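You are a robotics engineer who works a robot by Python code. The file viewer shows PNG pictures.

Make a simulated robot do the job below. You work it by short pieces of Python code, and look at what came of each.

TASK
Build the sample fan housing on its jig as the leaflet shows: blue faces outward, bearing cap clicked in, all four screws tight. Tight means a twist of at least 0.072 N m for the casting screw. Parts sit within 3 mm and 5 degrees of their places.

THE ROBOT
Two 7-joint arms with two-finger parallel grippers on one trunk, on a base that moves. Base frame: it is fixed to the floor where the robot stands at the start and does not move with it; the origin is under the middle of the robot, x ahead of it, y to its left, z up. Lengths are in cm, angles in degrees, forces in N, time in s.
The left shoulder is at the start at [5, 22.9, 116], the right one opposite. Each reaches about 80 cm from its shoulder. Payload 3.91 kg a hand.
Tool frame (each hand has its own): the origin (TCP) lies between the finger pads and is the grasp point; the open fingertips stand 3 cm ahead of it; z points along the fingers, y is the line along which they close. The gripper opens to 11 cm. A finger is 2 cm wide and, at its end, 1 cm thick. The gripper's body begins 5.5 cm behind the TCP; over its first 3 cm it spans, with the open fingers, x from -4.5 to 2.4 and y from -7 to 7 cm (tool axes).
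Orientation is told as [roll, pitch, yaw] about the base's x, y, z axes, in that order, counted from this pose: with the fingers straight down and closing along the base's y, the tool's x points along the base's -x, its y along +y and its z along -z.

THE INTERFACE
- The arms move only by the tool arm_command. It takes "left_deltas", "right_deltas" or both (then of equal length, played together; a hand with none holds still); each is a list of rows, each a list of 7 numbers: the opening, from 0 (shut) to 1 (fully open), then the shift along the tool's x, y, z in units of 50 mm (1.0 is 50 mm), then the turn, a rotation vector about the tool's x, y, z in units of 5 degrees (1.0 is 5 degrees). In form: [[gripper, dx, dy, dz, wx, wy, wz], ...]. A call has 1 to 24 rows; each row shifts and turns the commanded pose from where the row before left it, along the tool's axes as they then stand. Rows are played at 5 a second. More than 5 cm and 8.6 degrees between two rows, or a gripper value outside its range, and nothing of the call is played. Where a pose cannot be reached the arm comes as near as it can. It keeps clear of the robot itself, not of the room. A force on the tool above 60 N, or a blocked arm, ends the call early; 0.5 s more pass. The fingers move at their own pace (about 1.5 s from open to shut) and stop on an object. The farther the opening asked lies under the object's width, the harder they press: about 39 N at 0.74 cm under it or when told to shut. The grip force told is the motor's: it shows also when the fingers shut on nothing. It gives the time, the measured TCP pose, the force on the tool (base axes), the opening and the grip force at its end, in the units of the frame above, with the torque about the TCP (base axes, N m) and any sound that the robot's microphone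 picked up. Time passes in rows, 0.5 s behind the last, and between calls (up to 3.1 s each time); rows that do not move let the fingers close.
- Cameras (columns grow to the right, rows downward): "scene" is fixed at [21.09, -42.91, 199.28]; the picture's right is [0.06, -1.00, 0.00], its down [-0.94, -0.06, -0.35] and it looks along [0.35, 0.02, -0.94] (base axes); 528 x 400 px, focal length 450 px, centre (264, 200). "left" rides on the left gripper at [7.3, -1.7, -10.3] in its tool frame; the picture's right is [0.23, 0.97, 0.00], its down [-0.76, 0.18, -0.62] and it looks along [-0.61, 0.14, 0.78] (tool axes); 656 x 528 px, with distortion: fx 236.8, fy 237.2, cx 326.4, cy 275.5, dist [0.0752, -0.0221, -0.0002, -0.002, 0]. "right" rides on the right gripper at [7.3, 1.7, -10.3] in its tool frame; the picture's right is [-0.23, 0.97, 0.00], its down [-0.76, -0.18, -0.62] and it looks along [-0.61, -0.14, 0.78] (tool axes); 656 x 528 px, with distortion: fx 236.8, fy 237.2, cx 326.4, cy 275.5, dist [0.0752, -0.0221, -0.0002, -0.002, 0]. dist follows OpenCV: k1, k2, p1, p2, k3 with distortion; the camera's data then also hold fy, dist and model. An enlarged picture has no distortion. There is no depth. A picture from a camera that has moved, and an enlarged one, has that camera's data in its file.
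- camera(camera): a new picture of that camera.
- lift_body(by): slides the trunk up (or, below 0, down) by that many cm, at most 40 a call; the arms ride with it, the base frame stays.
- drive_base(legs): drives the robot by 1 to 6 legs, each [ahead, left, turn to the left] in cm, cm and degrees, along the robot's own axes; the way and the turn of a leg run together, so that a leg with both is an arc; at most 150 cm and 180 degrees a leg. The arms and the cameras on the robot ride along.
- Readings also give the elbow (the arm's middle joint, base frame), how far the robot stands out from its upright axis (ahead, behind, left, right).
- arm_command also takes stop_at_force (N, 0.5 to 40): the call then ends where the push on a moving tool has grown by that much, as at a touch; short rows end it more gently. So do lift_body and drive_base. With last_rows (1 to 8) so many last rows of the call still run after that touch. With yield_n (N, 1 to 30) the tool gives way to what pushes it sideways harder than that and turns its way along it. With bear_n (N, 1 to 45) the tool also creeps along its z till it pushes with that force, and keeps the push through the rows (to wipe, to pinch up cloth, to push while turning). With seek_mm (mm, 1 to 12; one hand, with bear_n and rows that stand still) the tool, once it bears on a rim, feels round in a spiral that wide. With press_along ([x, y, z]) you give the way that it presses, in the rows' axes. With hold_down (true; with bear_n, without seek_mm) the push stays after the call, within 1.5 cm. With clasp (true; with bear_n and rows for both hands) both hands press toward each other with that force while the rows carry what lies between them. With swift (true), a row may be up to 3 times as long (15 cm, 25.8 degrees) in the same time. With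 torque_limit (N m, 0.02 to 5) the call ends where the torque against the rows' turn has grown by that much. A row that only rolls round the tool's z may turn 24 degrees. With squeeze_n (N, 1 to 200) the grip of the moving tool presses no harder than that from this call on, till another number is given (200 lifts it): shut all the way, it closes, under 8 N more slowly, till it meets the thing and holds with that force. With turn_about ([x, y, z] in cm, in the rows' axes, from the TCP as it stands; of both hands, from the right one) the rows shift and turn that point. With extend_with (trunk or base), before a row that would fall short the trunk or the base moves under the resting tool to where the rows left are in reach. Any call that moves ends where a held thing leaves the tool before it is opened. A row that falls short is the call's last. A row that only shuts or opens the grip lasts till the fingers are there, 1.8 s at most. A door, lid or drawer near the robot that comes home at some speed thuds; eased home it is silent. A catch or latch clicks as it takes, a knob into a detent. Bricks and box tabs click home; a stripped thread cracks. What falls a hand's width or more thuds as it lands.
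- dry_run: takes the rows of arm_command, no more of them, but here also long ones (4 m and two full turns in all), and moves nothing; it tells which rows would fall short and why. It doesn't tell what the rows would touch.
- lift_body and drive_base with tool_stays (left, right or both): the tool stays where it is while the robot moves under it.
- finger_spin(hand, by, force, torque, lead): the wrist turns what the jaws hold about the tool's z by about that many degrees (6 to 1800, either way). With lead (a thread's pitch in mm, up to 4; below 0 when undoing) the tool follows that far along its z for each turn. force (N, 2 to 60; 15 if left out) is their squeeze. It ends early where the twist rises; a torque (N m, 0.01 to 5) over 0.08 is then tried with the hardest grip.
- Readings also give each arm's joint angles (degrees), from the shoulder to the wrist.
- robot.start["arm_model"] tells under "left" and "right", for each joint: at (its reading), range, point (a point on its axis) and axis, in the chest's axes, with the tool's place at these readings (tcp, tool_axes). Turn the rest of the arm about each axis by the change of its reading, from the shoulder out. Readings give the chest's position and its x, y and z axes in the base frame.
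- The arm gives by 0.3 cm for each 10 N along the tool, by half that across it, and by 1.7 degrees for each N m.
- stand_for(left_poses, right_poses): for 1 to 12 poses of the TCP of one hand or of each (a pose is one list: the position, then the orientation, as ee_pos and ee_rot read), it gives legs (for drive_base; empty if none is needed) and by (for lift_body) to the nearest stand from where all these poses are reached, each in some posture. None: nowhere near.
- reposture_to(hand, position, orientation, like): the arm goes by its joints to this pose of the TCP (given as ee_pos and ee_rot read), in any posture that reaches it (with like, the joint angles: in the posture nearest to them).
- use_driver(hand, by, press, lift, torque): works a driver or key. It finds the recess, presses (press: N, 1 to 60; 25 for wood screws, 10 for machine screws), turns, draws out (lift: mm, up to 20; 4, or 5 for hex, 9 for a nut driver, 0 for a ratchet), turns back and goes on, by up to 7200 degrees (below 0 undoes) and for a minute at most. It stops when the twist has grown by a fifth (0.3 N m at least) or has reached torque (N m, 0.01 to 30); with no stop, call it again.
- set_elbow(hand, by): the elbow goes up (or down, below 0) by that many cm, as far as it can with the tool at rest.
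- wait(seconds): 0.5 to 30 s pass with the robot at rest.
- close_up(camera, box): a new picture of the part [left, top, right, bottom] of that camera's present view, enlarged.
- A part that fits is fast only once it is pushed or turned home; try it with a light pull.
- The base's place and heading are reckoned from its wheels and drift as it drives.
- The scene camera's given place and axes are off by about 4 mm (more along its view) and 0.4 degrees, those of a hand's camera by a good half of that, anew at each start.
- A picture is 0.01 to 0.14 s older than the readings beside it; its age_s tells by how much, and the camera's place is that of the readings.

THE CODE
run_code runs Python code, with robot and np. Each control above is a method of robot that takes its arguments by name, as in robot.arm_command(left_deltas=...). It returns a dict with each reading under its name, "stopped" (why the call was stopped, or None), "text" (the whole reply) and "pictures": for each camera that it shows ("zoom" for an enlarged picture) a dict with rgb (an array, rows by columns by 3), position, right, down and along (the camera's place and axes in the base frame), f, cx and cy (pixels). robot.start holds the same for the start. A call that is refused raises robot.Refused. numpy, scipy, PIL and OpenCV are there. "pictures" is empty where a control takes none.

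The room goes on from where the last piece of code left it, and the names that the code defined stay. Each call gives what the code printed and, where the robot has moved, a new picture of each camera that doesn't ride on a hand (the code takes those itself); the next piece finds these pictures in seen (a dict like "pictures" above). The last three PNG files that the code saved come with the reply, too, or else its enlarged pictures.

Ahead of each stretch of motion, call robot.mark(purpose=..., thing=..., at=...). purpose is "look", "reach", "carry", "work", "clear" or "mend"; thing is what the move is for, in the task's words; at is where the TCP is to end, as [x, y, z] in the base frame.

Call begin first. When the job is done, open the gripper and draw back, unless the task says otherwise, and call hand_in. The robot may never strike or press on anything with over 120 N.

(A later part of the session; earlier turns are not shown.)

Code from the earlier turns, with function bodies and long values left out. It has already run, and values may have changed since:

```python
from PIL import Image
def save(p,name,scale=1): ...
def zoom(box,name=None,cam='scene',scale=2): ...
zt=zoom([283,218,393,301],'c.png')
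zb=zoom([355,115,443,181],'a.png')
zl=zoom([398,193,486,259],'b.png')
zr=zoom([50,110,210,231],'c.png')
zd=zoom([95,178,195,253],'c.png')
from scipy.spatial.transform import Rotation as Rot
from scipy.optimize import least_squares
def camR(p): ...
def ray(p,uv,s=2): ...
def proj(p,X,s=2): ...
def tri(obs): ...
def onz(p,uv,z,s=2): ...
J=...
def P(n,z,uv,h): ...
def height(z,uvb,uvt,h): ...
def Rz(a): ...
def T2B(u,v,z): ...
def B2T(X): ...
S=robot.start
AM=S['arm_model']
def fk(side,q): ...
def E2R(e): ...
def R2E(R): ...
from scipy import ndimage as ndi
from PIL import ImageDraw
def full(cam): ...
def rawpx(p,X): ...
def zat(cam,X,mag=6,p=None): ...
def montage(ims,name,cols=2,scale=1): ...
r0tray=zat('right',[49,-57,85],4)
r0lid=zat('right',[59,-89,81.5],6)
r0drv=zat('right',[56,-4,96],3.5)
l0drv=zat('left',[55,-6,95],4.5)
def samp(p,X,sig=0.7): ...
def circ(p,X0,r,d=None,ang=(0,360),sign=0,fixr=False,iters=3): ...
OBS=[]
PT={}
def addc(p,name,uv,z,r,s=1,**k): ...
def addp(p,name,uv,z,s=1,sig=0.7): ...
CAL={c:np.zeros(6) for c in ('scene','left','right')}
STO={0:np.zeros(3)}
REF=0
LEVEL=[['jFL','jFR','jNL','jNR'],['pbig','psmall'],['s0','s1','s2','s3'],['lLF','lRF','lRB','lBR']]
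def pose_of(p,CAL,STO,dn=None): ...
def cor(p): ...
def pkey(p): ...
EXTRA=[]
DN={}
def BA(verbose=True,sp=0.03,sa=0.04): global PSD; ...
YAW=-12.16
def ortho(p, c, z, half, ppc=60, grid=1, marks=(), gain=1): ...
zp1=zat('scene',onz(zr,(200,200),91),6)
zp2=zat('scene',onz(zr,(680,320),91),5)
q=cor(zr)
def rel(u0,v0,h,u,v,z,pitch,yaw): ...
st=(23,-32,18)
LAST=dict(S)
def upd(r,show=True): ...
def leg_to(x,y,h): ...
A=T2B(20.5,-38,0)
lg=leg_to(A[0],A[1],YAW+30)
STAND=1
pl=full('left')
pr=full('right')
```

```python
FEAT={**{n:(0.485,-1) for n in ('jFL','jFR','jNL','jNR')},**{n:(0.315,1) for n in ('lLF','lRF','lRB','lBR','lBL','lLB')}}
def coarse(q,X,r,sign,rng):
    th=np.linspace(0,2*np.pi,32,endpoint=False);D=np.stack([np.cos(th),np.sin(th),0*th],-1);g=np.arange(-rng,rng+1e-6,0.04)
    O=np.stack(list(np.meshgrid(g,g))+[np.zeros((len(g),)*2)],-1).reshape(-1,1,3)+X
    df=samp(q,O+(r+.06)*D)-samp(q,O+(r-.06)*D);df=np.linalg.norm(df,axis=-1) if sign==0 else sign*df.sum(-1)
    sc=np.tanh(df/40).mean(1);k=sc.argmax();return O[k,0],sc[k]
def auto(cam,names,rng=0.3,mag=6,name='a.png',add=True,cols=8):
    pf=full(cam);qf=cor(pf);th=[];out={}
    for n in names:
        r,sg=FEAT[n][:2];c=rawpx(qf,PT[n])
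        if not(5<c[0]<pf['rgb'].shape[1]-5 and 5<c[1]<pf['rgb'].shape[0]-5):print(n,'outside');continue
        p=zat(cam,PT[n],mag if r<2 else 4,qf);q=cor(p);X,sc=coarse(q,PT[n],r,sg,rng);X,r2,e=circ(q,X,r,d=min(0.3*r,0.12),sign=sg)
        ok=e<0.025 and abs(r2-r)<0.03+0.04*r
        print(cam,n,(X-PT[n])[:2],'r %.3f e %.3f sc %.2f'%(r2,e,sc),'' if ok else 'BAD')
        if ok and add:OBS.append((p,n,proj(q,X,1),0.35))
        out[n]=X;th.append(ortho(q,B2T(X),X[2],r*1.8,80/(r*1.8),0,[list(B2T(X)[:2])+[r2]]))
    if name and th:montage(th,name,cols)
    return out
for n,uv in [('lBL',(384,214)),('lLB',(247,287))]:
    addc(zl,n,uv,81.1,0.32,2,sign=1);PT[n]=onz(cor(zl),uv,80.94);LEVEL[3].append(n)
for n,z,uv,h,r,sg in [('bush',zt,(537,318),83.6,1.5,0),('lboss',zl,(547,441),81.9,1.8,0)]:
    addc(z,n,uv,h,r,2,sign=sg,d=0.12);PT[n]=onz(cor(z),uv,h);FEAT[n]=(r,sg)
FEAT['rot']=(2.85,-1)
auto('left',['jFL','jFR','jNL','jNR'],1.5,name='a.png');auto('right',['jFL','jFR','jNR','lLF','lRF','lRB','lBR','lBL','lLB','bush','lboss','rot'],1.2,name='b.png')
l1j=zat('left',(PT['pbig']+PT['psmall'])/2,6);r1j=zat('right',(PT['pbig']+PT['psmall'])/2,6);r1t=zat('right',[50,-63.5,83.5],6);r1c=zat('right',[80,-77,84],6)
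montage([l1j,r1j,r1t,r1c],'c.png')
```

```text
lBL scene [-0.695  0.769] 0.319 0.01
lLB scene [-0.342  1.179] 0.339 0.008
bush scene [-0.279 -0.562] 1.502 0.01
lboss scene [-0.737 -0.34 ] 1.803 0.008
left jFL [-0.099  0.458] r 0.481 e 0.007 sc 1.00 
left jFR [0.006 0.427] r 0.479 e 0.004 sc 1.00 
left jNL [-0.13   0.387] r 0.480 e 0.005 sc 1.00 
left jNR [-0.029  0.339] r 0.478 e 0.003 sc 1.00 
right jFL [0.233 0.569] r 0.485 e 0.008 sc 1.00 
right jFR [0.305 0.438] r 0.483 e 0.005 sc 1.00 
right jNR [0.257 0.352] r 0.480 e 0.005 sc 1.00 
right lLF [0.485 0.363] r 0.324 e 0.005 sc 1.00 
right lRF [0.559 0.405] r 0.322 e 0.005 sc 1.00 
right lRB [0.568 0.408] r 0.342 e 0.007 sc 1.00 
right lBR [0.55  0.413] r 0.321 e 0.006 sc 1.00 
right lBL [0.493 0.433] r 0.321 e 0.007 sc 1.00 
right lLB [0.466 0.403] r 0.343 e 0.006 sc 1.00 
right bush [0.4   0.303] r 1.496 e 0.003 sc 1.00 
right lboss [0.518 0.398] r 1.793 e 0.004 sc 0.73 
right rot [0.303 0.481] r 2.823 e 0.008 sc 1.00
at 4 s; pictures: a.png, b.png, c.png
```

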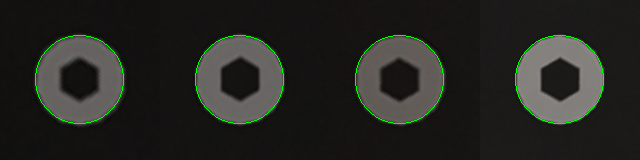

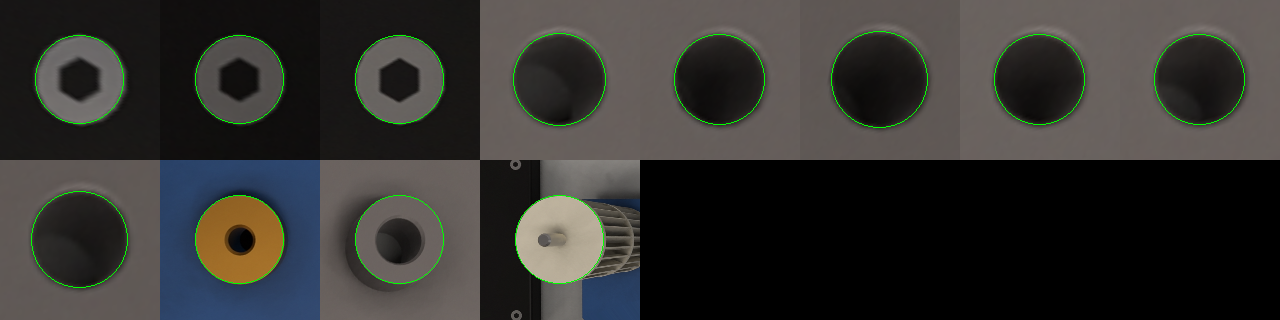

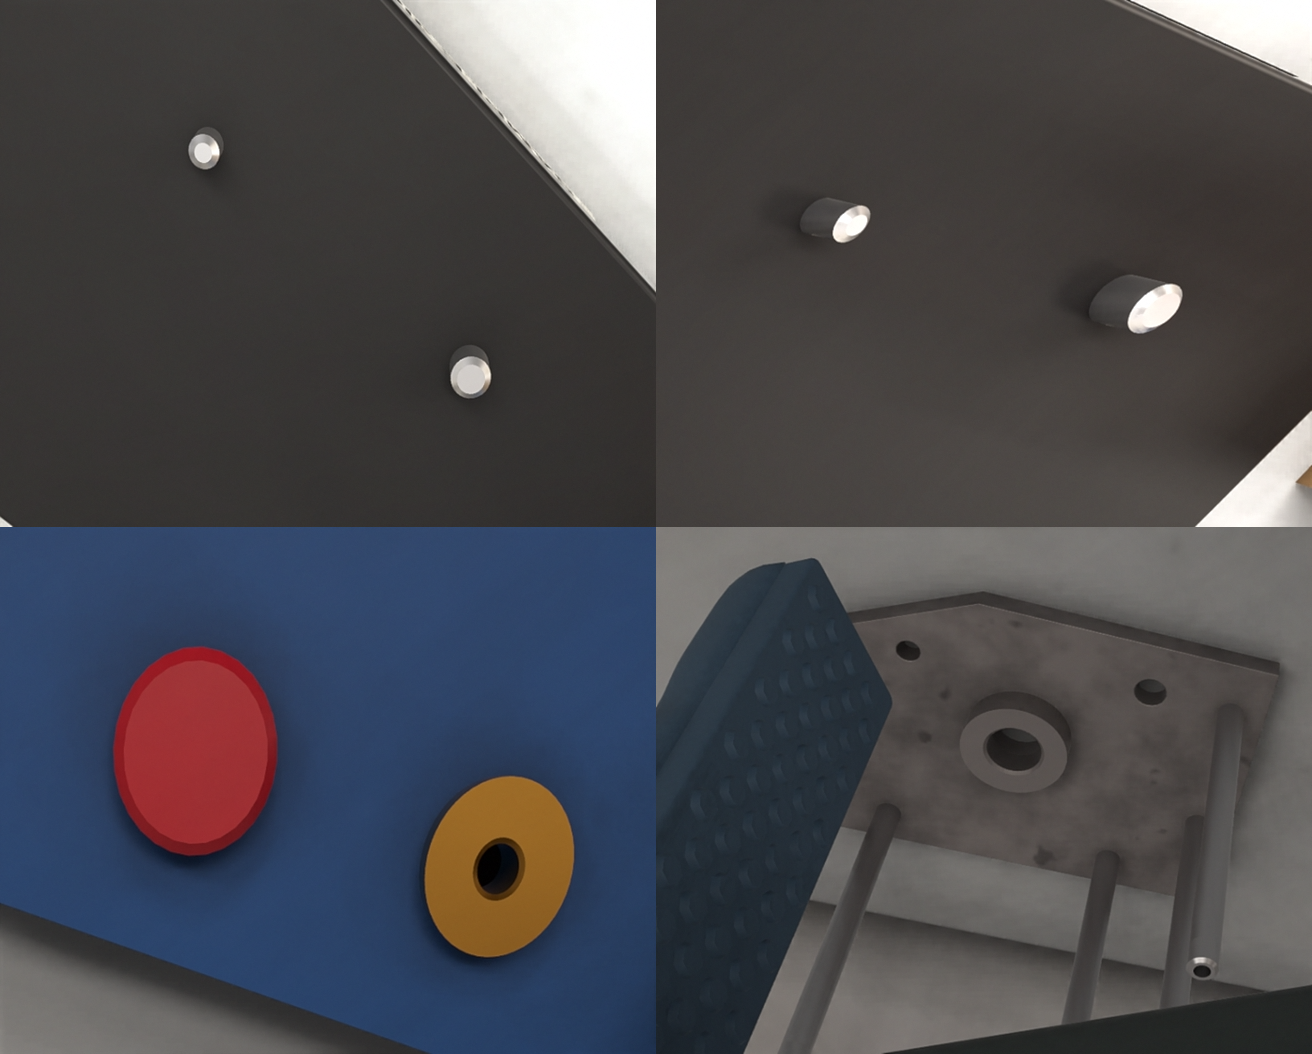

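```python
addp(l1j,'pbig',(470.7,378.5),82.9,1,0.6);addp(l1j,'psmall',(203,152.5),82.9,1,0.6)
addp(r1j,'pbig',(1159.5-656,308.7),82.9,1,1);addp(r1j,'psmall',(855.5-656,224),82.9,1,1)
addc(zt,'cap',(772,378),83.7,1.4,2,d=0.08);addc(r1t,'cap',(195.5,751-527),83.7,1.4,1,d=0.08)
for n,a,b,h,r,sg in [('h1',(293,601),(1150,692),81.1,0.55,1),('h2',(627,661),(908,650),81.1,0.39,1),('cboss',(490,515),(1014,750),82,1.8,0),('cLF',(296,339),(1202,971),93.1,0.23,1)]:
    addc(zb,n,a,h,r,2,sign=sg,d=0.08);addc(r1c,n,(b[0]-656,b[1]-527),h,r,1,sign=sg,d=0.08);FEAT[n]=(r,sg)
for n,a in [('cBL',(483,69)),('cBR',(838,153)),('cRF',(931,380))]:
    addc(zb,n,a,93.1,.23,2,sign=1,d=0.08);FEAT[n]=(.23,1)
LEVEL+= [['cLF','cBL','cBR','cRF'],['h1','h2']]
BA()
```

```text
cap scene [ 3.687 -1.149] 1.468 0.015
cap right [-0.251  3.451] 1.397 0.003
h1 scene [-0.366  1.725] 0.543 0.01
h1 right [-0.108 -0.29 ] 0.535 0.009
h2 scene [-0.15   0.282] 0.392 0.01
h2 right [-0.312  0.245] 0.385 0.008
cboss scene [0.424 0.016] 1.798 0.01
cboss right [-0.932  1.212] 1.791 0.007
cLF scene [1.129 0.398] 0.236 0.01
cLF right [-0.356 -0.071] 0.236 0.005
cBL scene [-0.273  0.837] 0.229 0.009
cBR scene [0.091 0.24 ] 0.233 0.008
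cRF scene [-0.292  0.142] 0.238 0.009
cost 27.526202034983335 86
scene [-0.553 -0.032  0.113  0.058  0.087  0.192] [0.238 0.228 0.518 0.081 0.085 0.141]
left [ 0.063 -0.05  -0.016 -0.059 -0.086 -0.028] [0.187 0.161 0.247 0.101 0.105 0.12 ]
right [-0.192  0.095  0.072 -0.077 -0.025 -0.127] [0.192 0.158 0.238 0.062 0.101 0.12 ]
stand 1 [-0.066 -0.41  -0.363] [0.151 0.225 0.047]
jFL [ 65.144 -26.066  81.677] [ 69.173 -11.759] [0.317 0.189 0.384]
jFR [ 61.069 -45.001  81.677] [ 69.178 -31.128] [0.297 0.239 0.384]
jNL [ 52.068 -23.257  81.678] [ 55.799 -11.768] [0.25  0.173 0.384]
jNR [ 47.987 -42.18   81.678] [ 55.795 -31.125] [0.236 0.217 0.384]
pbig [ 53.884 -29.468  82.802] [ 58.883 -17.457] [0.259 0.181 0.378]
psmall [ 52.798 -37.39   82.802] [ 59.489 -25.43 ] [0.255 0.202 0.378]
s0 [ 45.632 -51.625  83.061] [ 55.483 -40.855] [0.235 0.263 0.383]
s1 [ 44.574 -56.518  83.061] [ 55.479 -45.861] [0.235 0.289 0.383]
s2 [ 43.521 -61.402  83.061] [ 55.478 -50.857] [0.236 0.317 0.383]
s3 [ 42.475 -66.289  83.061] [ 55.485 -55.854] [0.238 0.345 0.383]
rot [ 52.463 -53.091  92.303] [ 62.469 -40.849] [0.258 0.271 0.326]
shaft [ 52.454 -53.108  94.19 ] [ 62.464 -40.868] [0.26  0.272 0.322]
lLF [ 57.403 -81.785  80.904] [ 73.343 -67.859] [0.306 0.443 0.388]
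lRF [ 57.291 -95.636  80.906] [ 76.151 -81.422] [0.324 0.532 0.388]
lRB [ 60.029 -96.213  80.905] [ 78.949 -81.409] [0.336 0.537 0.388]
lBR [ 62.842 -93.941  80.904] [ 81.22  -78.596] [0.346 0.524 0.388]
redx [ 54.985 -14.492  99.671] [56.804 -2.584] [0.265 0.187 0.299]
blkNL [53.451 -0.263 87.005] [52.307 11.002] [0.269 0.235 0.364]
lBL [ 64.463 -86.11   80.905] [ 81.155 -70.6  ] [0.344 0.474 0.388]
lLB [ 62.486 -82.849  80.905] [ 78.536 -67.828] [0.331 0.452 0.388]
bush [ 50.889 -60.473  83.367] [ 62.486 -48.397] [0.258 0.311 0.378]
lboss [ 58.856 -89.01   81.954] [ 76.285 -74.616] [0.322 0.491 0.392]
cap [ 49.511 -66.841  83.886] [ 62.48  -54.912] [0.259 0.348 0.381]
h1 [ 77.696 -72.564  80.809] [ 91.238 -54.569] [0.406 0.4   0.394]
h2 [ 76.606 -80.513  80.809] [ 91.847 -62.57 ] [0.406 0.448 0.394]
cboss [ 79.806 -77.116  81.811] [ 94.26  -58.575] [0.422 0.429 0.39 ]
cLF [ 78.395 -69.833  92.765] [ 91.346 -51.753] [0.403 0.384 0.324]
cBL [ 85.433 -74.208  92.765] [ 99.148 -54.547] [0.447 0.416 0.324]
cBR [ 83.748 -82.042  92.765] [ 99.15 -62.56] [0.443 0.461 0.324]
cRF [ 78.173 -83.692  92.765] [ 94.049 -65.348] [0.412 0.467 0.324]
at 4 s; pictures: none, as the robot has not moved
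```

```python
from scipy.spatial.transform import Slerp
CC=np.array([56,-34,0.])
def rep2T(X,R=None):
    s=STO[STAND];Xt=B2T(Rz(s[2])@(np.array(X,float)-CC)+CC+[s[0],s[1],0])
    return Xt if R is None else (Xt,Rz(s[2]-YAW)@R)
def T2rep(X):
    s=STO[STAND];return Rz(-s[2])@(T2B(*X)-CC-[s[0],s[1],0])+CC
def cur(h): return rep2T(LAST[h+'_ee_pos'],E2R(LAST[h+'_ee_rot']))
def O(yaw=0,pitch=0,roll=0): return E2R([roll,pitch,yaw])
GRIP={'left':1.0,'right':1.0}
def mkpath(h,wps,blend=4,start=None):
    # wps: (pos,R or None); corners are rounded, the turn is spread along the way
    p0,Ra=start or cur(h);Pp=[p0]+[np.array(w[0],float) for w in wps];Rs=[Ra]+[w[1] for w in wps]
    L=np.concatenate([[0],np.cumsum([max(np.linalg.norm(b-a),1e-3) for a,b in zip(Pp,Pp[1:])])])
    if Rs[-1] is None: Rs[-1]=[r for r in Rs if r is not None][-1]
    ks=[i for i,r in enumerate(Rs) if r is not None];sl=Slerp(L[ks],Rot.from_matrix([Rs[i] for i in ks]))
    s=np.linspace(0,L[-1],600);X=np.stack([np.interp(s,L,[p[i] for p in Pp]) for i in range(3)],-1)
    for i in range(1,len(Pp)-1):
        b=min(blend,(L[i]-L[i-1])/2,(L[i+1]-L[i])/2);m=np.abs(s-L[i])<b;t=((s[m]-L[i]+b)/(2*b))[:,None]
        a=Pp[i]+(Pp[i-1]-Pp[i])*b/(L[i]-L[i-1]);c=Pp[i]+(Pp[i+1]-Pp[i])*b/(L[i+1]-L[i]);X[m]=(1-t)**2*a+2*t*(1-t)*Pp[i]+t*t*c
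    return X,sl(np.clip(s,0,L[-1]))
def mkrows(h,wps,grip=None,v=3.5,w=7.0,n=None,blend=4,start=None):
    X,Rr=mkpath(h,wps,blend,start)
    c=np.concatenate([[0],np.cumsum(np.maximum(np.linalg.norm(np.diff(X,axis=0),axis=1)/v,np.degrees((Rr[:-1].inv()*Rr[1:]).magnitude())/w)+1e-9)])
    need=int(np.ceil(c[-1]+(1.3 if c[-1]>1 else 0)));n=max(n or 1,need)
    wt=np.ones(n)
    if n>=4: wt[0]=.55;wt[-1]=.4;wt[-2]=.8
    elif n==3: wt[0]=.7;wt[-1]=.6
    cs=np.concatenate([[0],np.cumsum(wt)])/wt.sum()*c[-1];cs[-1]=c[-1]
    Xs=np.stack([np.interp(cs,c,X[:,i]) for i in range(3)],-1);Rs=Slerp(c,Rr)(cs)
    g=GRIP[h] if grip is None else grip/11.0
    return [[float(g)]+(Rs[i].inv().apply(Xs[i+1]-Xs[i])/5).tolist()+(np.degrees((Rs[i].inv()*Rs[i+1]).as_rotvec())/5).tolist() for i in range(n)]
def st(h):
    X,R=cur(h);print(h,'T',X,R2E(R),'F',Rz(-YAW)@LAST[h+'_force'],'M',Rz(-YAW)@LAST[h+'_ft_torque'],'w',LAST[h+'_width'],'gf',LAST[h+'_grip_force'],'q',LAST[h+'_joint angles'])
SKIP=('left_','right_','trunk travel','robot x','stands out','chest','clock')
def brief(r):
    upd(r,False)
    for l in r['text'].split('\n'):
        if not l.startswith(SKIP) or 'mean' in l: print('  >',l)
def send(rows,**kw):
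    n=len(next(iter(rows.values())));k=-(-n//24);cuts=np.linspace(0,n,k+1).round().astype(int)
    for a,b in zip(cuts,cuts[1:]):
        r=robot.arm_command(**{h+'_deltas':v[a:b] for h,v in rows.items()},**kw);brief(r)
        if r['stopped']: print('STOPPED',r['stopped']);break
    for h in rows: GRIP[h]=rows[h][-1][0];st(h)
    return r
def dry(rows):
    n=len(next(iter(rows.values())))
    if n>24:
        def merge(v):
            out=[]
            for i in range(0,len(v),2):
                if i+1==len(v): out.append(v[i]);break
                a,b=np.array(v[i]),np.array(v[i+1]);Ra=Rot.from_rotvec(np.radians(a[4:]*5));Rb=Rot.from_rotvec(np.radians(b[4:]*5))
                out.append([b[0]]+(a[1:4]+Ra.apply(b[1:4])).tolist()+(np.degrees((Ra*Rb).as_rotvec())/5).tolist())
            return out
        return dry({h:merge(v) for h,v in rows.items()})
    r=robot.dry_run(**{h+'_deltas':v for h,v in rows.items()});print('dry:',r['text']);return r
def move(h,wps,grip=None,v=3.5,w=7,blend=4,n=None,**kw): return send({h:mkrows(h,wps,grip,v,w,n,blend)},**kw)
def both(l,r):
    n=max(len(mkrows('left',**l)),len(mkrows('right',**r)));return {'left':mkrows('left',n=n,**l),'right':mkrows('right',n=n,**r)}
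def grip(h,wd,n=1,**kw): return send({h:[[wd/11.0,0,0,0,0,0,0]]*n},**kw)
def mark(p,t,X): robot.mark(purpose=p,thing=t,at=[round(float(x),2) for x in T2rep(X)])
st('left');st('right')
rows=both(dict(wps=[((54,1,110),O(35))]),dict(wps=[((92,-58.5,102),None),((99.3,-58.55,98),O(0,-18))],grip=10.2))
print(len(rows['left']));r=dry(rows);print(r.keys())
dry({'right':mkrows('right',[((92,-58.5,102),None),((99.3,-58.55,98),O(0,-18)),((99.4,-58.55,91.8),None)])})
```

```text
left T [ 57.963 -21.121 110.02 ] [ 0.     0.    29.497] F [-0.056 -0.217 -0.1  ] M [0. 0. 0.] w 11.01 gf 0.1 q [109.0, 5.7, -89.0, 84.9, -71.3, 94.4, -99.9]
right T [ 69.491 -53.815 109.65 ] [ 0.    -0.1   29.497] F [-1.215 -0.057  0.3  ] M [0.006 0.022 0.   ] w 11.01 gf 0.0 q [-4.9, 110.2, 16.6, 113.9, -67.1, 91.7, -151.9]
11
dry: every row is in reach
dict_keys(['stopped', 'text', 'every row is in reach', 'pictures'])
dry: right hand would fall short: row 11, 12, 13 (row 11: joint 1, 7 at its end (1 is at the shoulder); short by 0.8 cm and 0.0 degrees; another posture of the arm reaches the last pose; with extend_with the robot looks for a place from which the rows are in reach)
at 4 s; pictures: scene
```

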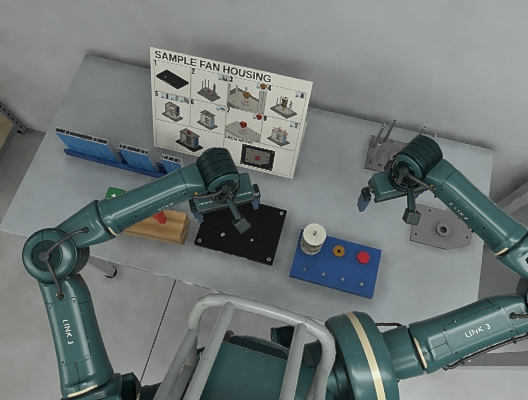

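```python
def chestT():
    return rep2T(LAST['chest position'],np.array(LAST['chest axes']).T)
def ik(side,X,R,q0,ch=None,elb=None):
    c,Rc=ch or chestT();Xc=Rc.T@(np.array(X,float)-c);Rt=Rc.T@R;q=np.array(q0,float)
    for it in range(80):
        p,Rr,pts,ax=fk(side,q);e=np.concatenate([(Xc-p)/30,Rot.from_matrix(Rt@Rr.T).as_rotvec()])
        Jm=np.vstack([np.cross(ax,p-pts).T/30,ax.T])
        if elb is not None:
            je=np.cross(ax,pts[3]-pts)[:,2]/30;je[3:]=0;Jm=np.vstack([Jm,je]);e=np.append(e,(elb-pts[3][2])/30)
        if np.abs(e).max()<2e-4:return (q+180)%360-180
        dq=Jm.T@np.linalg.solve(Jm@Jm.T+1e-3*np.eye(len(e)),e);q+=np.degrees(dq*min(1,0.4/np.abs(dq).max()))
def margin(side,q):
    r=np.array(AM[side]['range']);m=np.minimum(q-r[:,0],r[:,1]-q);return int(m.min()),int(m.argmin())+1
qn=np.array(LAST['right_joint angles']);rng=np.random.default_rng(0)
pre=((97.5,-58.55,100),O(0,-18))
c,Rc=chestT();print(c)
for elb in (-10,-6,0,6):
    sols=[]
    for k in range(40):
        q=ik('right',*pre,[rng.uniform(*r) for r in AM['right']['range']],elb=elb)
        if q is not None and margin('right',q)[0]>-3 and not any(np.abs(q-s).max()<5 for s in sols):sols.append(q)
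    for q in sols:
        path=np.array([c+Rc@fk('right',qn+(q-qn)*t)[0] for t in np.linspace(0,1,30)]);d=path[-1]-path[0];d/=np.linalg.norm(d)
        print(elb,q.round(),margin('right',q),'dev %.1f'%np.linalg.norm(np.cross(path-path[0],d),axis=1).max(),'len %.0f'%np.linalg.norm(np.diff(path,axis=0),axis=1).sum(),'zmin %.1f umax %.1f'%(path[:,2].min(),path[:,0].max()))
```

```text
[ 19.454 -36.938 115.97 ]
-10 [  65.   25.   26.   51.  -12. -100.  -10.] (15, 6) dev 41.9 len 121 zmin 100.0 umax 100.4
-10 [ 62.  36.   3.  51.  14. -99.   2.] (15, 6) dev 36.4 len 106 zmin 100.0 umax 102.4
-6 [ 68.  52. -36.  51.  50. -91.  16.] (24, 6) dev 28.3 len 87 zmin 100.0 umax 104.5
-6 [  68.   52.  -36.   51. -130.   91. -164.] (8, 7) dev 9.5 len 39 zmin 99.2 umax 97.5
-6 [ 76.  13.  57.  51. 132.  91. 156.] (16, 7) dev 42.5 len 139 zmin 99.4 umax 97.5
-6 [ 76.  13.  57.  51. -48. -91. -24.] (23, 6) dev 49.4 len 144 zmin 100.0 umax 98.3
0 [ 89.  59. -84.  51.  79. -78.  22.] (37, 6) dev 20.2 len 70 zmin 99.7 umax 104.6
0 [ 90.   9.  84.  51. 103.  79. 149.] (22, 7) dev 45.6 len 154 zmin 97.8 umax 97.5
0 [  89.   59.  -84.   51. -101.   78. -158.] (14, 7) dev 8.0 len 38 zmin 96.0 umax 97.5
0 [ 90.   9.  84.  51. -77. -79. -31.] (31, 2) dev 55.7 len 166 zmin 99.1 umax 97.5
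6 [ 112.   55. -131.   51.  -72.   64. -159.] (13, 7) dev 13.1 len 45 zmin 90.5 umax 97.5
6 [ 103.   10.  110.   51. -105.  -65.  -30.] (33, 2) dev 60.9 len 190 zmin 96.1 umax 97.5
6 [ 112.   55. -131.   51.  108.  -64.   21.] (15, 3) dev 13.2 len 58 zmin 96.3 umax 102.9
6 [103.  10. 110.  51.  75.  65. 149.] (22, 7) dev 49.2 len 173 zmin 95.0 umax 97.5
6 [-68. 125.  49.  51. 108. -64.  21.] (-1, 1) dev 27.2 len 79 zmin 100.0 umax 105.1
6 [ -68.  125.   49.   51.  -72.   64. -159.] (-1, 1) dev 3.3 len 31 zmin 100.0 umax 97.5
at 4 s; pictures: none, as the robot has not moved
```

```python
def repost(h,X,R,like=None):
    s=STO[STAND];kw={} if like is None else dict(like=[float(a) for a in like])
    r=robot.reposture_to(hand=h,position=T2rep(X).tolist(),orientation=R2E(Rz(YAW-s[2])@R).tolist(),**kw);brief(r);st(h);return r
q=ik('right',*pre,[75,56,-52,51,-120,87,-162],elb=-4);print(q)
mark('reach','base casting with posts',pre[0])
r=repost('right',*pre,q)
pr=full('right');save(pr,'b.png',1.5)
o=auto('right',['h1','h2','cboss','cLF','cBL','cBR','cRF'],0.4)
```

```text
[  74.064   55.266  -51.635   51.208 -119.276   86.26  -160.899]
right T [ 97.544 -58.611 100.04 ] [ -0.    -17.7     0.097] F [-0.209 -0.454  0.4  ] M [ 0.006  0.022 -0.01 ] w 11.01 gf 0.0 q [74.4, 55.2, -52.0, 50.9, -119.1, 86.4, -160.9]
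h1 outside
right h2 [-0.037 -0.028] r 0.397 e 0.003 sc 1.00 
right cboss [-0.06 -0.01] r 1.801 e 0.002 sc 0.81 
right cLF [-0.057  0.005] r 0.245 e 0.001 sc 0.98 
right cBL [-0.052  0.01 ] r 0.244 e 0.002 sc 1.00 
right cBR [-0.016  0.003] r 0.243 e 0.002 sc 1.00 
right cRF [-0.025 -0.026] r 0.245 e 0.001 sc 1.00
at 8 s; pictures: scene, b.png, a.png
```

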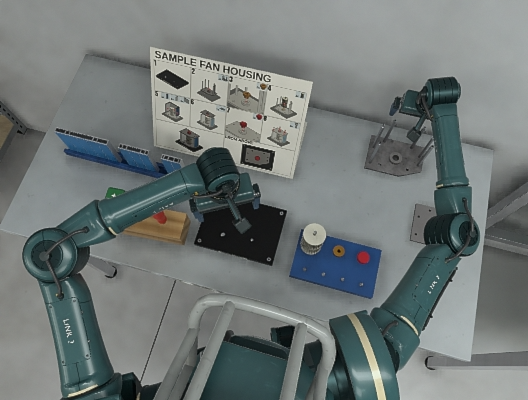

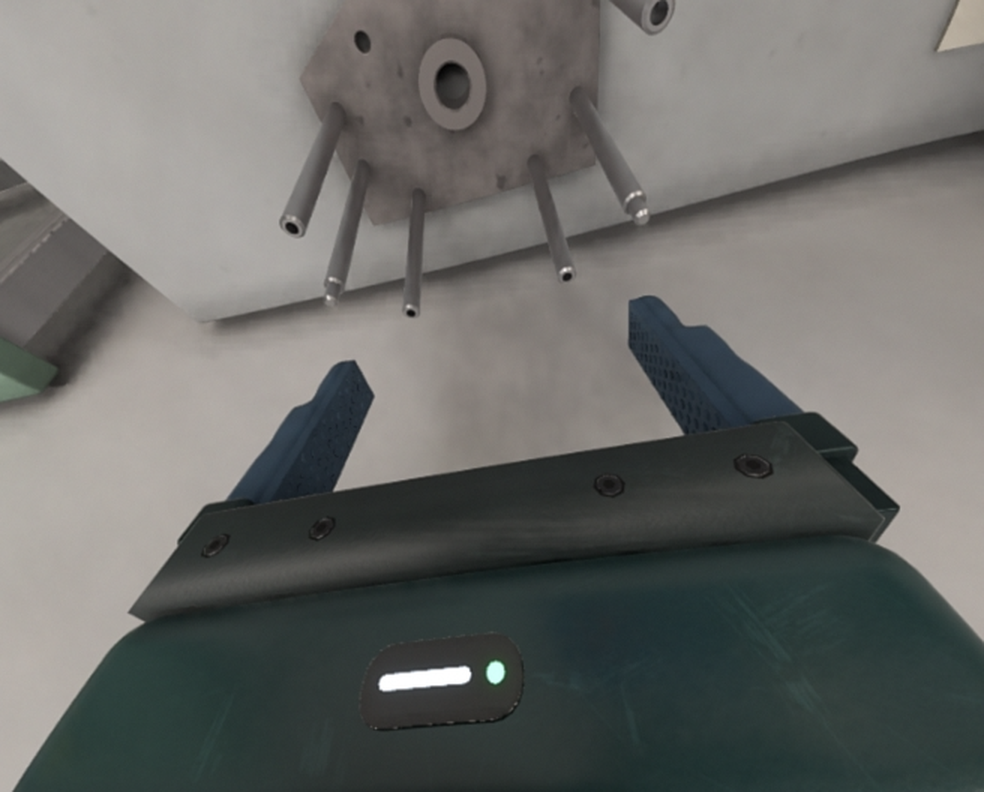

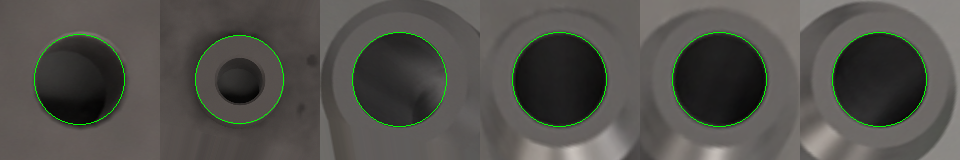

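```python
def tool2rep(h,x): return np.array(LAST[h+'_ee_pos'])+E2R(LAST[h+'_ee_rot'])@np.array(x,float)
def toolcam(p,h):
    # the corrected camera in tool axes
    R=camR(p);c=CAL[p['cam']];o=np.array(p['position'])+R@c[:3];R=R@Rot.from_rotvec(np.radians(c[3:])).as_matrix()
    X,Rt=p['tool'];o=Rt.T@(o-X);R=Rt.T@R;q=dict(p);q.update(position=o,right=R[:,0],down=R[:,1],along=R[:,2]);return q
def withtool(p,h): p['tool']=(np.array(LAST[h+'_ee_pos']),E2R(LAST[h+'_ee_rot']));return p
def draw(q,lines,scale=1,col='lime'):
    im=Image.fromarray(q['rgb'])
    if scale!=1: im=im.resize((int(im.width*scale),int(im.height*scale)),Image.LANCZOS)
    d=ImageDraw.Draw(im)
    for l in lines:
        uv=proj(q,np.array(l,float),scale)
        if uv.ndim==1: x,y=uv;d.line([x-5,y,x+5,y],fill=col);d.line([x,y-5,x,y+5],fill=col)
        else: d.line([tuple(a) for a in uv],fill=col)
    return im
FP={};ims=[]
for h in ('right','left'):
    for sy in (-1,1):
        p=withtool(zat(h,tool2rep(h,[0,5.5*sy,1.0]),6),h);FP[h,sy]=p;q=toolcam(p,h);print(q['position'])
        ims.append(draw(q,[[(1,5.5*sy,-3),(1,5.5*sy,3),(-1,5.5*sy,3),(-1,5.5*sy,-3)]]))
montage(ims,'a.png')
```

```text
[  7.123   1.766 -10.246]
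[  7.123   1.766 -10.246]
[  7.386  -1.485 -10.432]
[  7.386  -1.485 -10.432]
at 8 s; pictures: a.png
```

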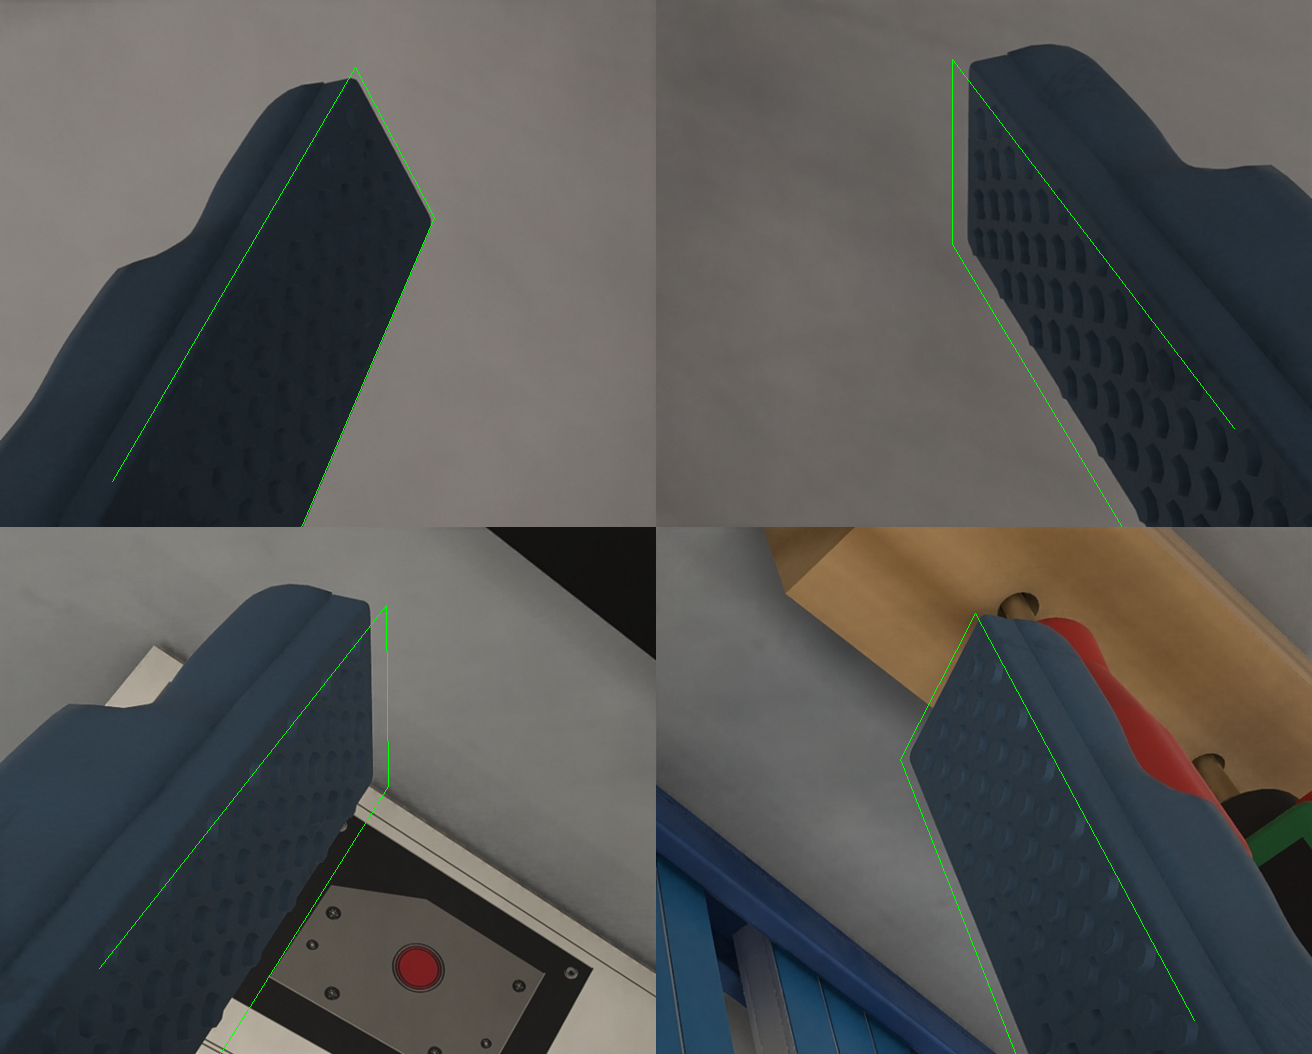

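```python
FO=[('right',-1,1,(355.5,77.5)),('right',-1,-1,(432.5,221)),('right',1,1,(313,64)),('right',1,-1,(311.5,244)),('left',-1,1,(370,75)),('left',-1,-1,(373,254)),('left',1,1,(328,87)),('left',1,-1,(253,231))]
PT['fing']=np.array([0.98,5.58,3.0])
def fres(c,s,P):
    r=[(P['fing']-[1,5.56,3.0])/[.05,.06,.05]]
    for h,sy,sx,uv in FO:
        p=FP[h,sy];R=camR(p);o=np.array(p['position'])+R@c[h][:3];R=R@Rot.from_rotvec(np.radians(c[h][3:])).as_matrix()
        X=(p['tool'][0]+p['tool'][1]@(P['fing']*[sx,sy,1])-o)@R;r.append((X[:2]/X[2]*p['f']+[p['cx']-.5,p['cy']-.5]-uv)/1.5)
    return np.concatenate(r)
EXTRA.append(fres)
BA(False)
def T(n): return B2T(PT[n])
for n in ('cBL','cBR','cLF','cRF','cboss','h1','h2','pbig','psmall','jFL'):print(n,T(n),PSD[n])
print(PT['fing'])
G=(T('cBL')+T('cBR'))/2+[0.25,0,-1.0];print(G)
rows=both(dict(wps=[((54,1,110),O(35))]),dict(wps=[(G+[0,0,6],None),(G,O(0,-18))],grip=10.1,v=1.8));print(len(rows['left']));dry(rows)
```

```text
cost 34.26067414554538 114
scene [-0.588 -0.043  0.102  0.036  0.148  0.284] [0.122 0.13  0.098 0.064 0.061 0.056]
left [ 0.113 -0.034  0.144  0.015 -0.185  0.035] [0.019 0.042 0.106 0.085 0.059 0.046]
right [-0.235  0.028  0.144 -0.082 -0.109 -0.037] [0.017 0.038 0.103 0.054 0.054 0.046]
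stand 1 [-0.08  -0.504 -0.375] [0.06  0.071 0.046]
cBL [ 99.146 -54.72   92.658] [0.126 0.095 0.11 ]
cBR [ 99.156 -62.732  92.658] [0.126 0.106 0.11 ]
cLF [ 91.346 -51.911  92.658] [0.113 0.085 0.11 ]
cRF [ 94.044 -65.531  92.658] [0.117 0.104 0.11 ]
cboss [ 94.243 -58.746  81.707] [0.12  0.097 0.122]
h1 [ 91.253 -54.736  80.665] [0.118 0.091 0.123]
h2 [ 91.851 -62.752  80.665] [0.118 0.1   0.123]
pbig [ 58.928 -17.508  82.641] [0.092 0.037 0.138]
psmall [ 59.521 -25.493  82.641] [0.089 0.041 0.138]
jFL [ 69.239 -11.828  81.518] [0.108 0.042 0.139]
[0.969 5.57  3.013]
[ 99.401 -58.726  91.658]
8
dry: every row is in reach
at 8 s; pictures: scene
```

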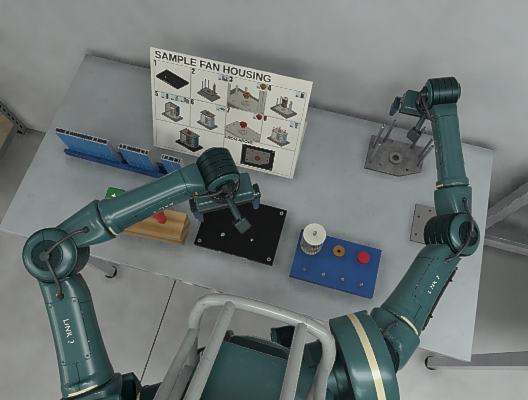

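```python
G=np.array([99.5,-58.73,91.75])
mark('reach','base casting with posts',G)
rows=both(dict(wps=[((54,1,110),O(35))]),dict(wps=[(G+[0,0,6],None),(G,O(0,-18))],grip=10.0,v=1.6))
r=send(rows)
pr=full('right');pl=full('left');montage([pl,pr],'a.png')
```

```text
> left joints allow a turn about the tool's z of: [50.0, -310.0]
  > right joints allow a turn about the tool's z of: [350.0, 0.0]
left T [ 54.077   0.968 110.03 ] [ 0.    -0.2   35.085] F [ 0.496 -0.405  0.   ] M [-0.018  0.037  0.01 ] w 11.01 gf 0.1 q [107.4, 35.6, -91.2, 89.8, -75.8, 98.9, -119.2]
right T [ 99.515 -58.618  91.65 ] [  0.    -18.1     0.185] F [-0.161  0.272 -0.4  ] M [-0.014  0.017 -0.02 ] w 9.99 gf 0.1 q [69.3, 49.3, -53.2, 38.3, -118.9, 74.3, -165.7]
at 10 s; pictures: scene, a.png
```

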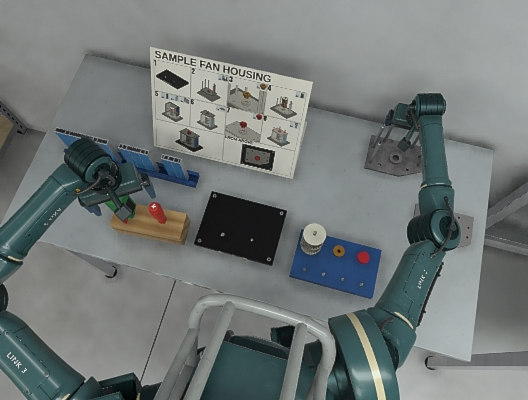

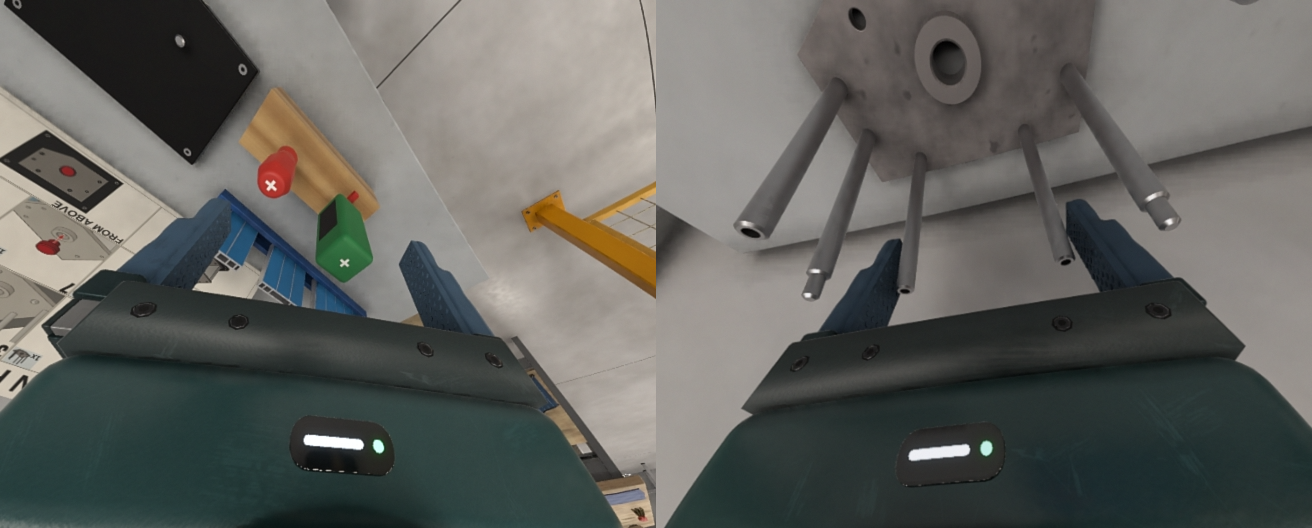

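```python
auto('left',['jFL','jNL'],0.3,name=None);o0=auto('right',['h2','cboss','cRF'],0.3,name=None)
l1drv=zat('left',T2B(56.3,6.2,99),5)
Xg,Rg=cur('right')
r=grip('right',0)
mark('carry','base casting with posts',(67.2,-21.5,93.2))
r=move('right',[(G+[0,0,2.5],None),(G+[-2,0,5],O(0,-18))],v=1.5)
o1=auto('right',[],0.3,name=None)
def held(h,X,X0,R0_):
    X1,R1=cur(h);return X1+R1@R0_.T@(np.array(X)-X0)
def find(cam,X,r,sg,rng=0.3,mag=6,ang=(0,360),fixr=False,show=None,d=None):
    qf=cor(full(cam));Xb=T2B(*X);q=cor(zat(cam,Xb,mag,qf))
    Y=coarse(q,Xb,r,sg,rng)[0] if rng else Xb
    Y,r2,e=circ(q,Y,r,d=d or min(.3*r,.12),sign=sg,ang=ang,fixr=fixr);Y=B2T(Y)
    print('find',cam,Y,'d',(Y-X)[:2],'r %.3f e %.3f'%(r2,e))
    if show is not None: show.append(ortho(q,Y,Y[2],r*1.8,100/(r*1.8),0,[list(Y[:2])+[r2]]))
    return Y,(q,proj(q,T2B(*Y),1),1)
sh=[]
for n in o0: find('right',held('right',B2T(o0[n]),Xg,Rg),*FEAT[n],rng=0.6,mag=5,show=sh)
montage(sh,'a.png',6)
```

```text
left jFL [0.061 0.049] r 0.479 e 0.004 sc 1.00 
left jNL [0.087 0.051] r 0.478 e 0.005 sc 1.00 
right h2 [-0.154 -0.001] r 0.399 e 0.006 sc 1.00 
right cboss [-0.145  0.003] r 1.803 e 0.002 sc 0.72 
right cRF [-0.14  -0.065] r 0.246 e 0.002 sc 1.00 
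  > left_mean force: [-0.01, 0.1, -0.04]
  > right_mean force: [0.11, -0.11, 0.41]
  > right joints allow a turn about the tool's z of: [350.0, 0.0]
right T [ 99.404 -58.722  91.74 ] [ -0.    -18.      0.085] F [0.196 0.042 0.1  ] M [-0.006  0.029 -0.02 ] w 8.85 gf 39.3 q [69.3, 49.3, -53.2, 38.4, -118.9, 74.4, -165.7]
  > right joints allow a turn about the tool's z of: [350.0, -10.0]
right T [ 97.655 -58.566  96.6  ] [  0.    -18.4     0.085] F [-0.251 -0.259 -5.5  ] M [-0.    -0.235  0.02 ] w 8.85 gf 39.1 q [70.3, 55.7, -53.0, 51.6, -117.9, 81.5, -159.9]
find right [ 89.885 -62.707  85.575] d [-0.006  0.013] r 0.413 e 0.004
find right [ 92.285 -58.734  86.629] d [-0.007 -0.022] r 1.790 e 0.002
find right [ 91.976 -65.414  97.579] d [-0.068  0.148] r 0.241 e 0.002
at 12 s; pictures: scene, a.png
```

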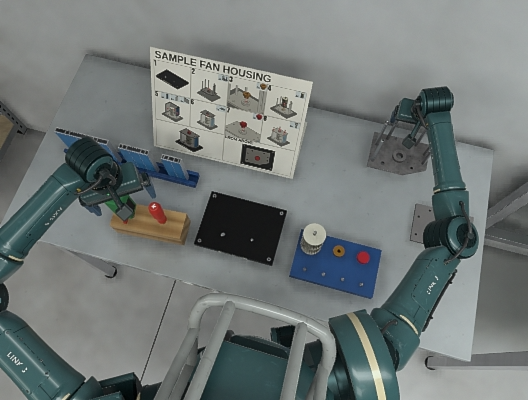

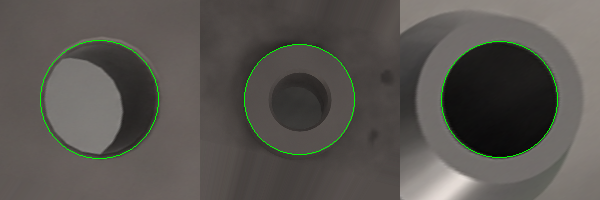

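```python
rows={'right':mkrows('right',[((84,-52,108.5),None),((69,-25,108.5),None),((67.2,-21.45,101),None),((67.2,-21.45,95.2),O(0,-18.05))],v=3.2)}
print(len(rows['right']));d=dry(rows)
if 'every row' in d['text']:
    send(rows)
    pr=full('right');pl=full('left');montage([pl,pr],'b.png')
```

```text
22
dry: every row is in reach
  > right joints allow a turn about the tool's z of: [260.0, -100.0]
right T [ 67.22  -21.634  95.27 ] [  0.1   -18.1    -0.215] F [-0.663 -0.245 -4.6  ] M [ 0.013 -0.202  0.   ] w 8.85 gf 39.0 q [88.3, 27.1, -92.6, 100.3, -109.8, 91.0, -76.7]
at 17 s; pictures: scene, b.png
```

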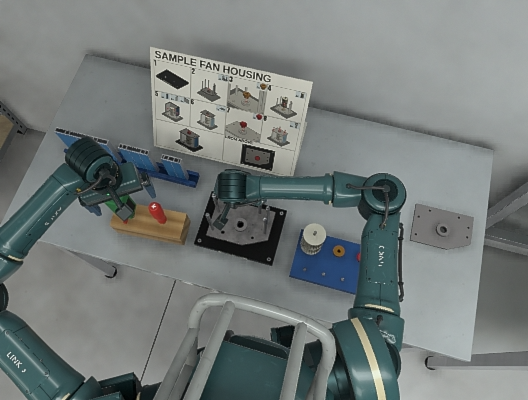

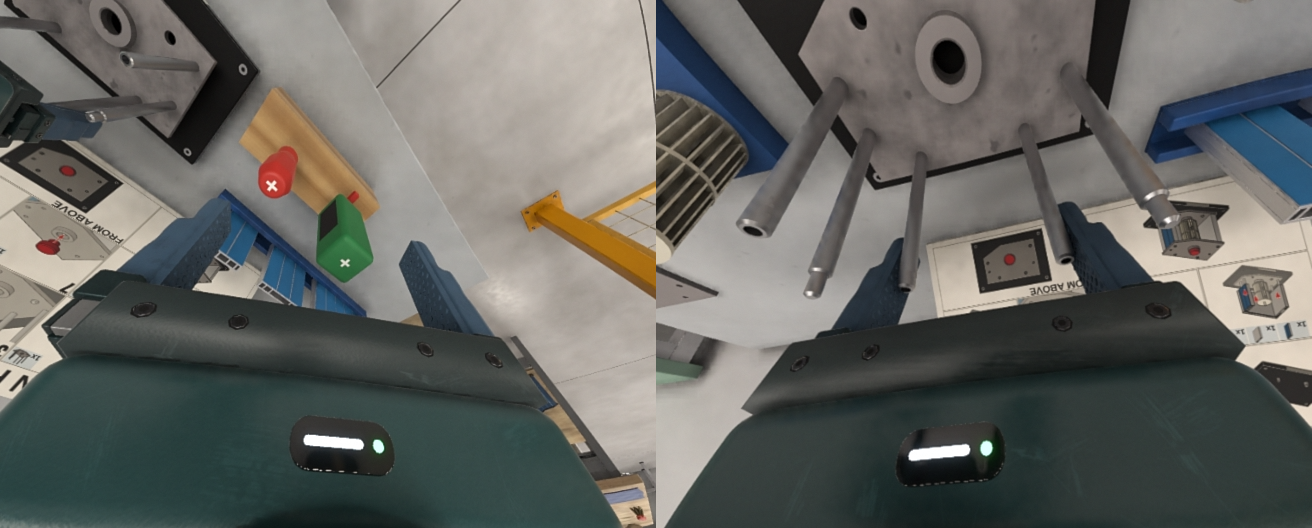

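```python
auto('left',['jFL','jNL'],0.3,name=None);auto('right',['jFR'],0.3,name=None);auto('scene',['jNL','jNR','jFR'],0.3,name=None)
_BA=BA
def BA(verbose=False): _BA(verbose,0.07,0.09)
BA()
sh=[];zt_=84.2
for n,pn in (('h1','pbig'),('h2','psmall')):
    X=np.array([*T(pn)[:2],zt_]);a=find('scene',X,*FEAT[n],rng=.5,show=sh);b=find('left' if n=='h1' else 'right',X,*FEAT[n],rng=.5,show=sh)
    print(n,B2T(tri([a[1],b[1]])[0]),T(pn))
X=T('pbig')+[3,-4,0];X[2]=zt_+1.04
ob=[find(c,X,1.8,0,rng=.5,show=sh,mag=5)[1] for c in ('scene','left','right')];print(B2T(tri(ob)[0]),tri(ob)[1])
X=T('pbig')+[0.09,2.825,0];X[2]=zt_+12
ob=[find(c,X,.243,1,rng=.5,show=sh)[1] for c in ('scene','left')];print(B2T(tri(ob)[0]),tri(ob)[1],X)
montage(sh,'a.png',5)
```

```text
left jFL [ 0.063 -0.091] r 0.482 e 0.005 sc 1.00 
left jNL [ 0.066 -0.062] r 0.479 e 0.003 sc 1.00 
right jFR [-0.098  0.047] r 0.505 e 0.014 sc 0.65 
scene jNL [0.001 0.01 ] r 0.484 e 0.009 sc 1.00 
scene jNR [0.005 0.02 ] r 0.482 e 0.010 sc 1.00 
scene jFR [-0.002  0.007] r 0.486 e 0.007 sc 1.00 
cost 30.458195931550527 136
scene [-0.542  0.028  0.177  0.063  0.125  0.305] [0.143 0.147 0.114 0.066 0.068 0.077]
left [ 0.102 -0.033  0.158  0.022 -0.149  0.058] [0.024 0.042 0.101 0.096 0.077 0.056]
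right [-0.231  0.019  0.154 -0.112 -0.128 -0.015] [0.022 0.038 0.1   0.073 0.071 0.054]
stand 1 [-0.096 -0.496 -0.352] [0.081 0.079 0.079]
find scene [ 59.089 -17.592  84.2  ] d [ 0.162 -0.087] r 0.540 e 0.010
find left [ 59.057 -17.677  84.2  ] d [ 0.129 -0.172] r 0.546 e 0.005
h1 [ 59.03  -17.62   84.358] [ 58.928 -17.505  82.632]
find scene [ 59.651 -25.593  84.2  ] d [ 0.133 -0.105] r 0.390 e 0.009
find right [ 59.598 -25.677  84.2  ] d [ 0.08  -0.189] r 0.397 e 0.007
h2 [ 59.581 -25.612  84.425] [ 59.518 -25.487  82.632]
find scene [ 62.071 -21.615  85.24 ] d [ 0.144 -0.11 ] r 1.802 e 0.009
find left [ 62.042 -21.679  85.24 ] d [ 0.114 -0.174] r 1.801 e 0.004
find right [ 62.018 -21.662  85.24 ] d [ 0.09  -0.157] r 1.809 e 0.002
[ 62.014 -21.639  85.337] [0.03  0.01  0.026]
find scene [ 59.204 -14.76   96.2  ] d [ 0.186 -0.08 ] r 0.209 e 0.013
find left [ 59.152 -14.89   96.2  ] d [ 0.134 -0.21 ] r 0.245 e 0.002
[ 59.113 -14.81   96.382] [0.037 0.037] [ 59.018 -14.68   96.2  ]
at 17 s; pictures: a.png
```

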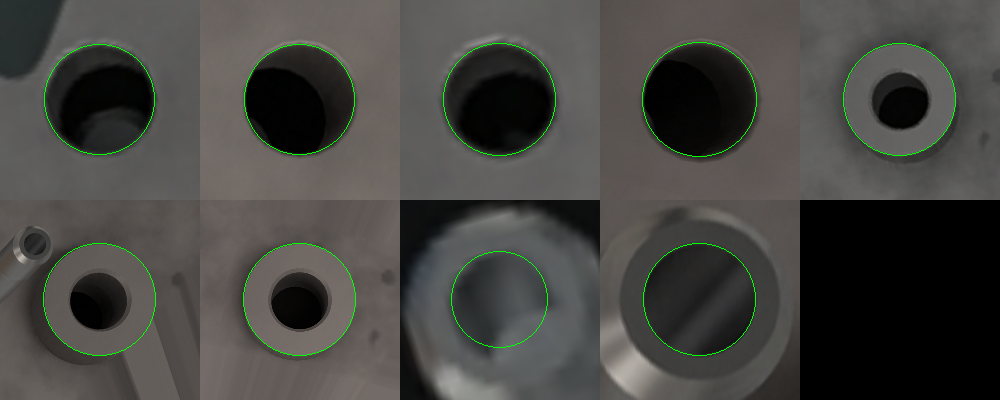

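```python
def rmove(h,ds,R=None,**kw):
    X,Rc=cur(h);w=[(X+np.array(d,float),None) for d in ds]
    if R is not None: w[-1]=(w[-1][0],R@Rc)
    return move(h,w,**kw)
r=rmove('right',[(-.09,.12,-.6),(-.09,.12,-2.45)],v=0.3,stop_at_force=7)
sh=[];X=T('pbig')+[3,-4,0];X[2]=83.2
ob=[find(c,X,1.8,0,rng=.3,show=sh,mag=5)[1] for c in ('scene','left','right')];print(B2T(tri(ob)[0]),tri(ob)[1])
montage([zat('scene',T2B(*X),6),zat('left',T2B(*X),4)],'a.png')
```

```text
> right joints allow a turn about the tool's z of: [260.0, -100.0]
  > stopped in row 10 (right hand): the force on the tool changed by as much as was asked; the commanded pose now lies on the row's line, as far along as the tool got
STOPPED stopped in row 10 (right hand): the force on the tool changed by as much as was asked; the commanded pose now lies on the row's line, as far along as the tool got
right T [ 67.11  -21.331  93.33 ] [ -0.2   -18.      0.108] F [-0.424 -1.83  -2.3  ] M [-0.127 -0.171  0.1  ] w 8.85 gf 38.6 q [86.4, 26.4, -93.9, 99.3, -111.6, 89.2, -76.6]
find scene [ 61.977 -21.441  83.2  ] d [0.049 0.064] r 1.802 e 0.010
find left [ 62.027 -21.539  83.2  ] d [ 0.099 -0.034] r 1.803 e 0.005
find right [ 61.897 -21.479  83.2  ] d [-0.031  0.026] r 1.807 e 0.002
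[ 61.913 -21.46   83.378] [0.015 0.049 0.062]
at 20 s; pictures: scene, a.png
```

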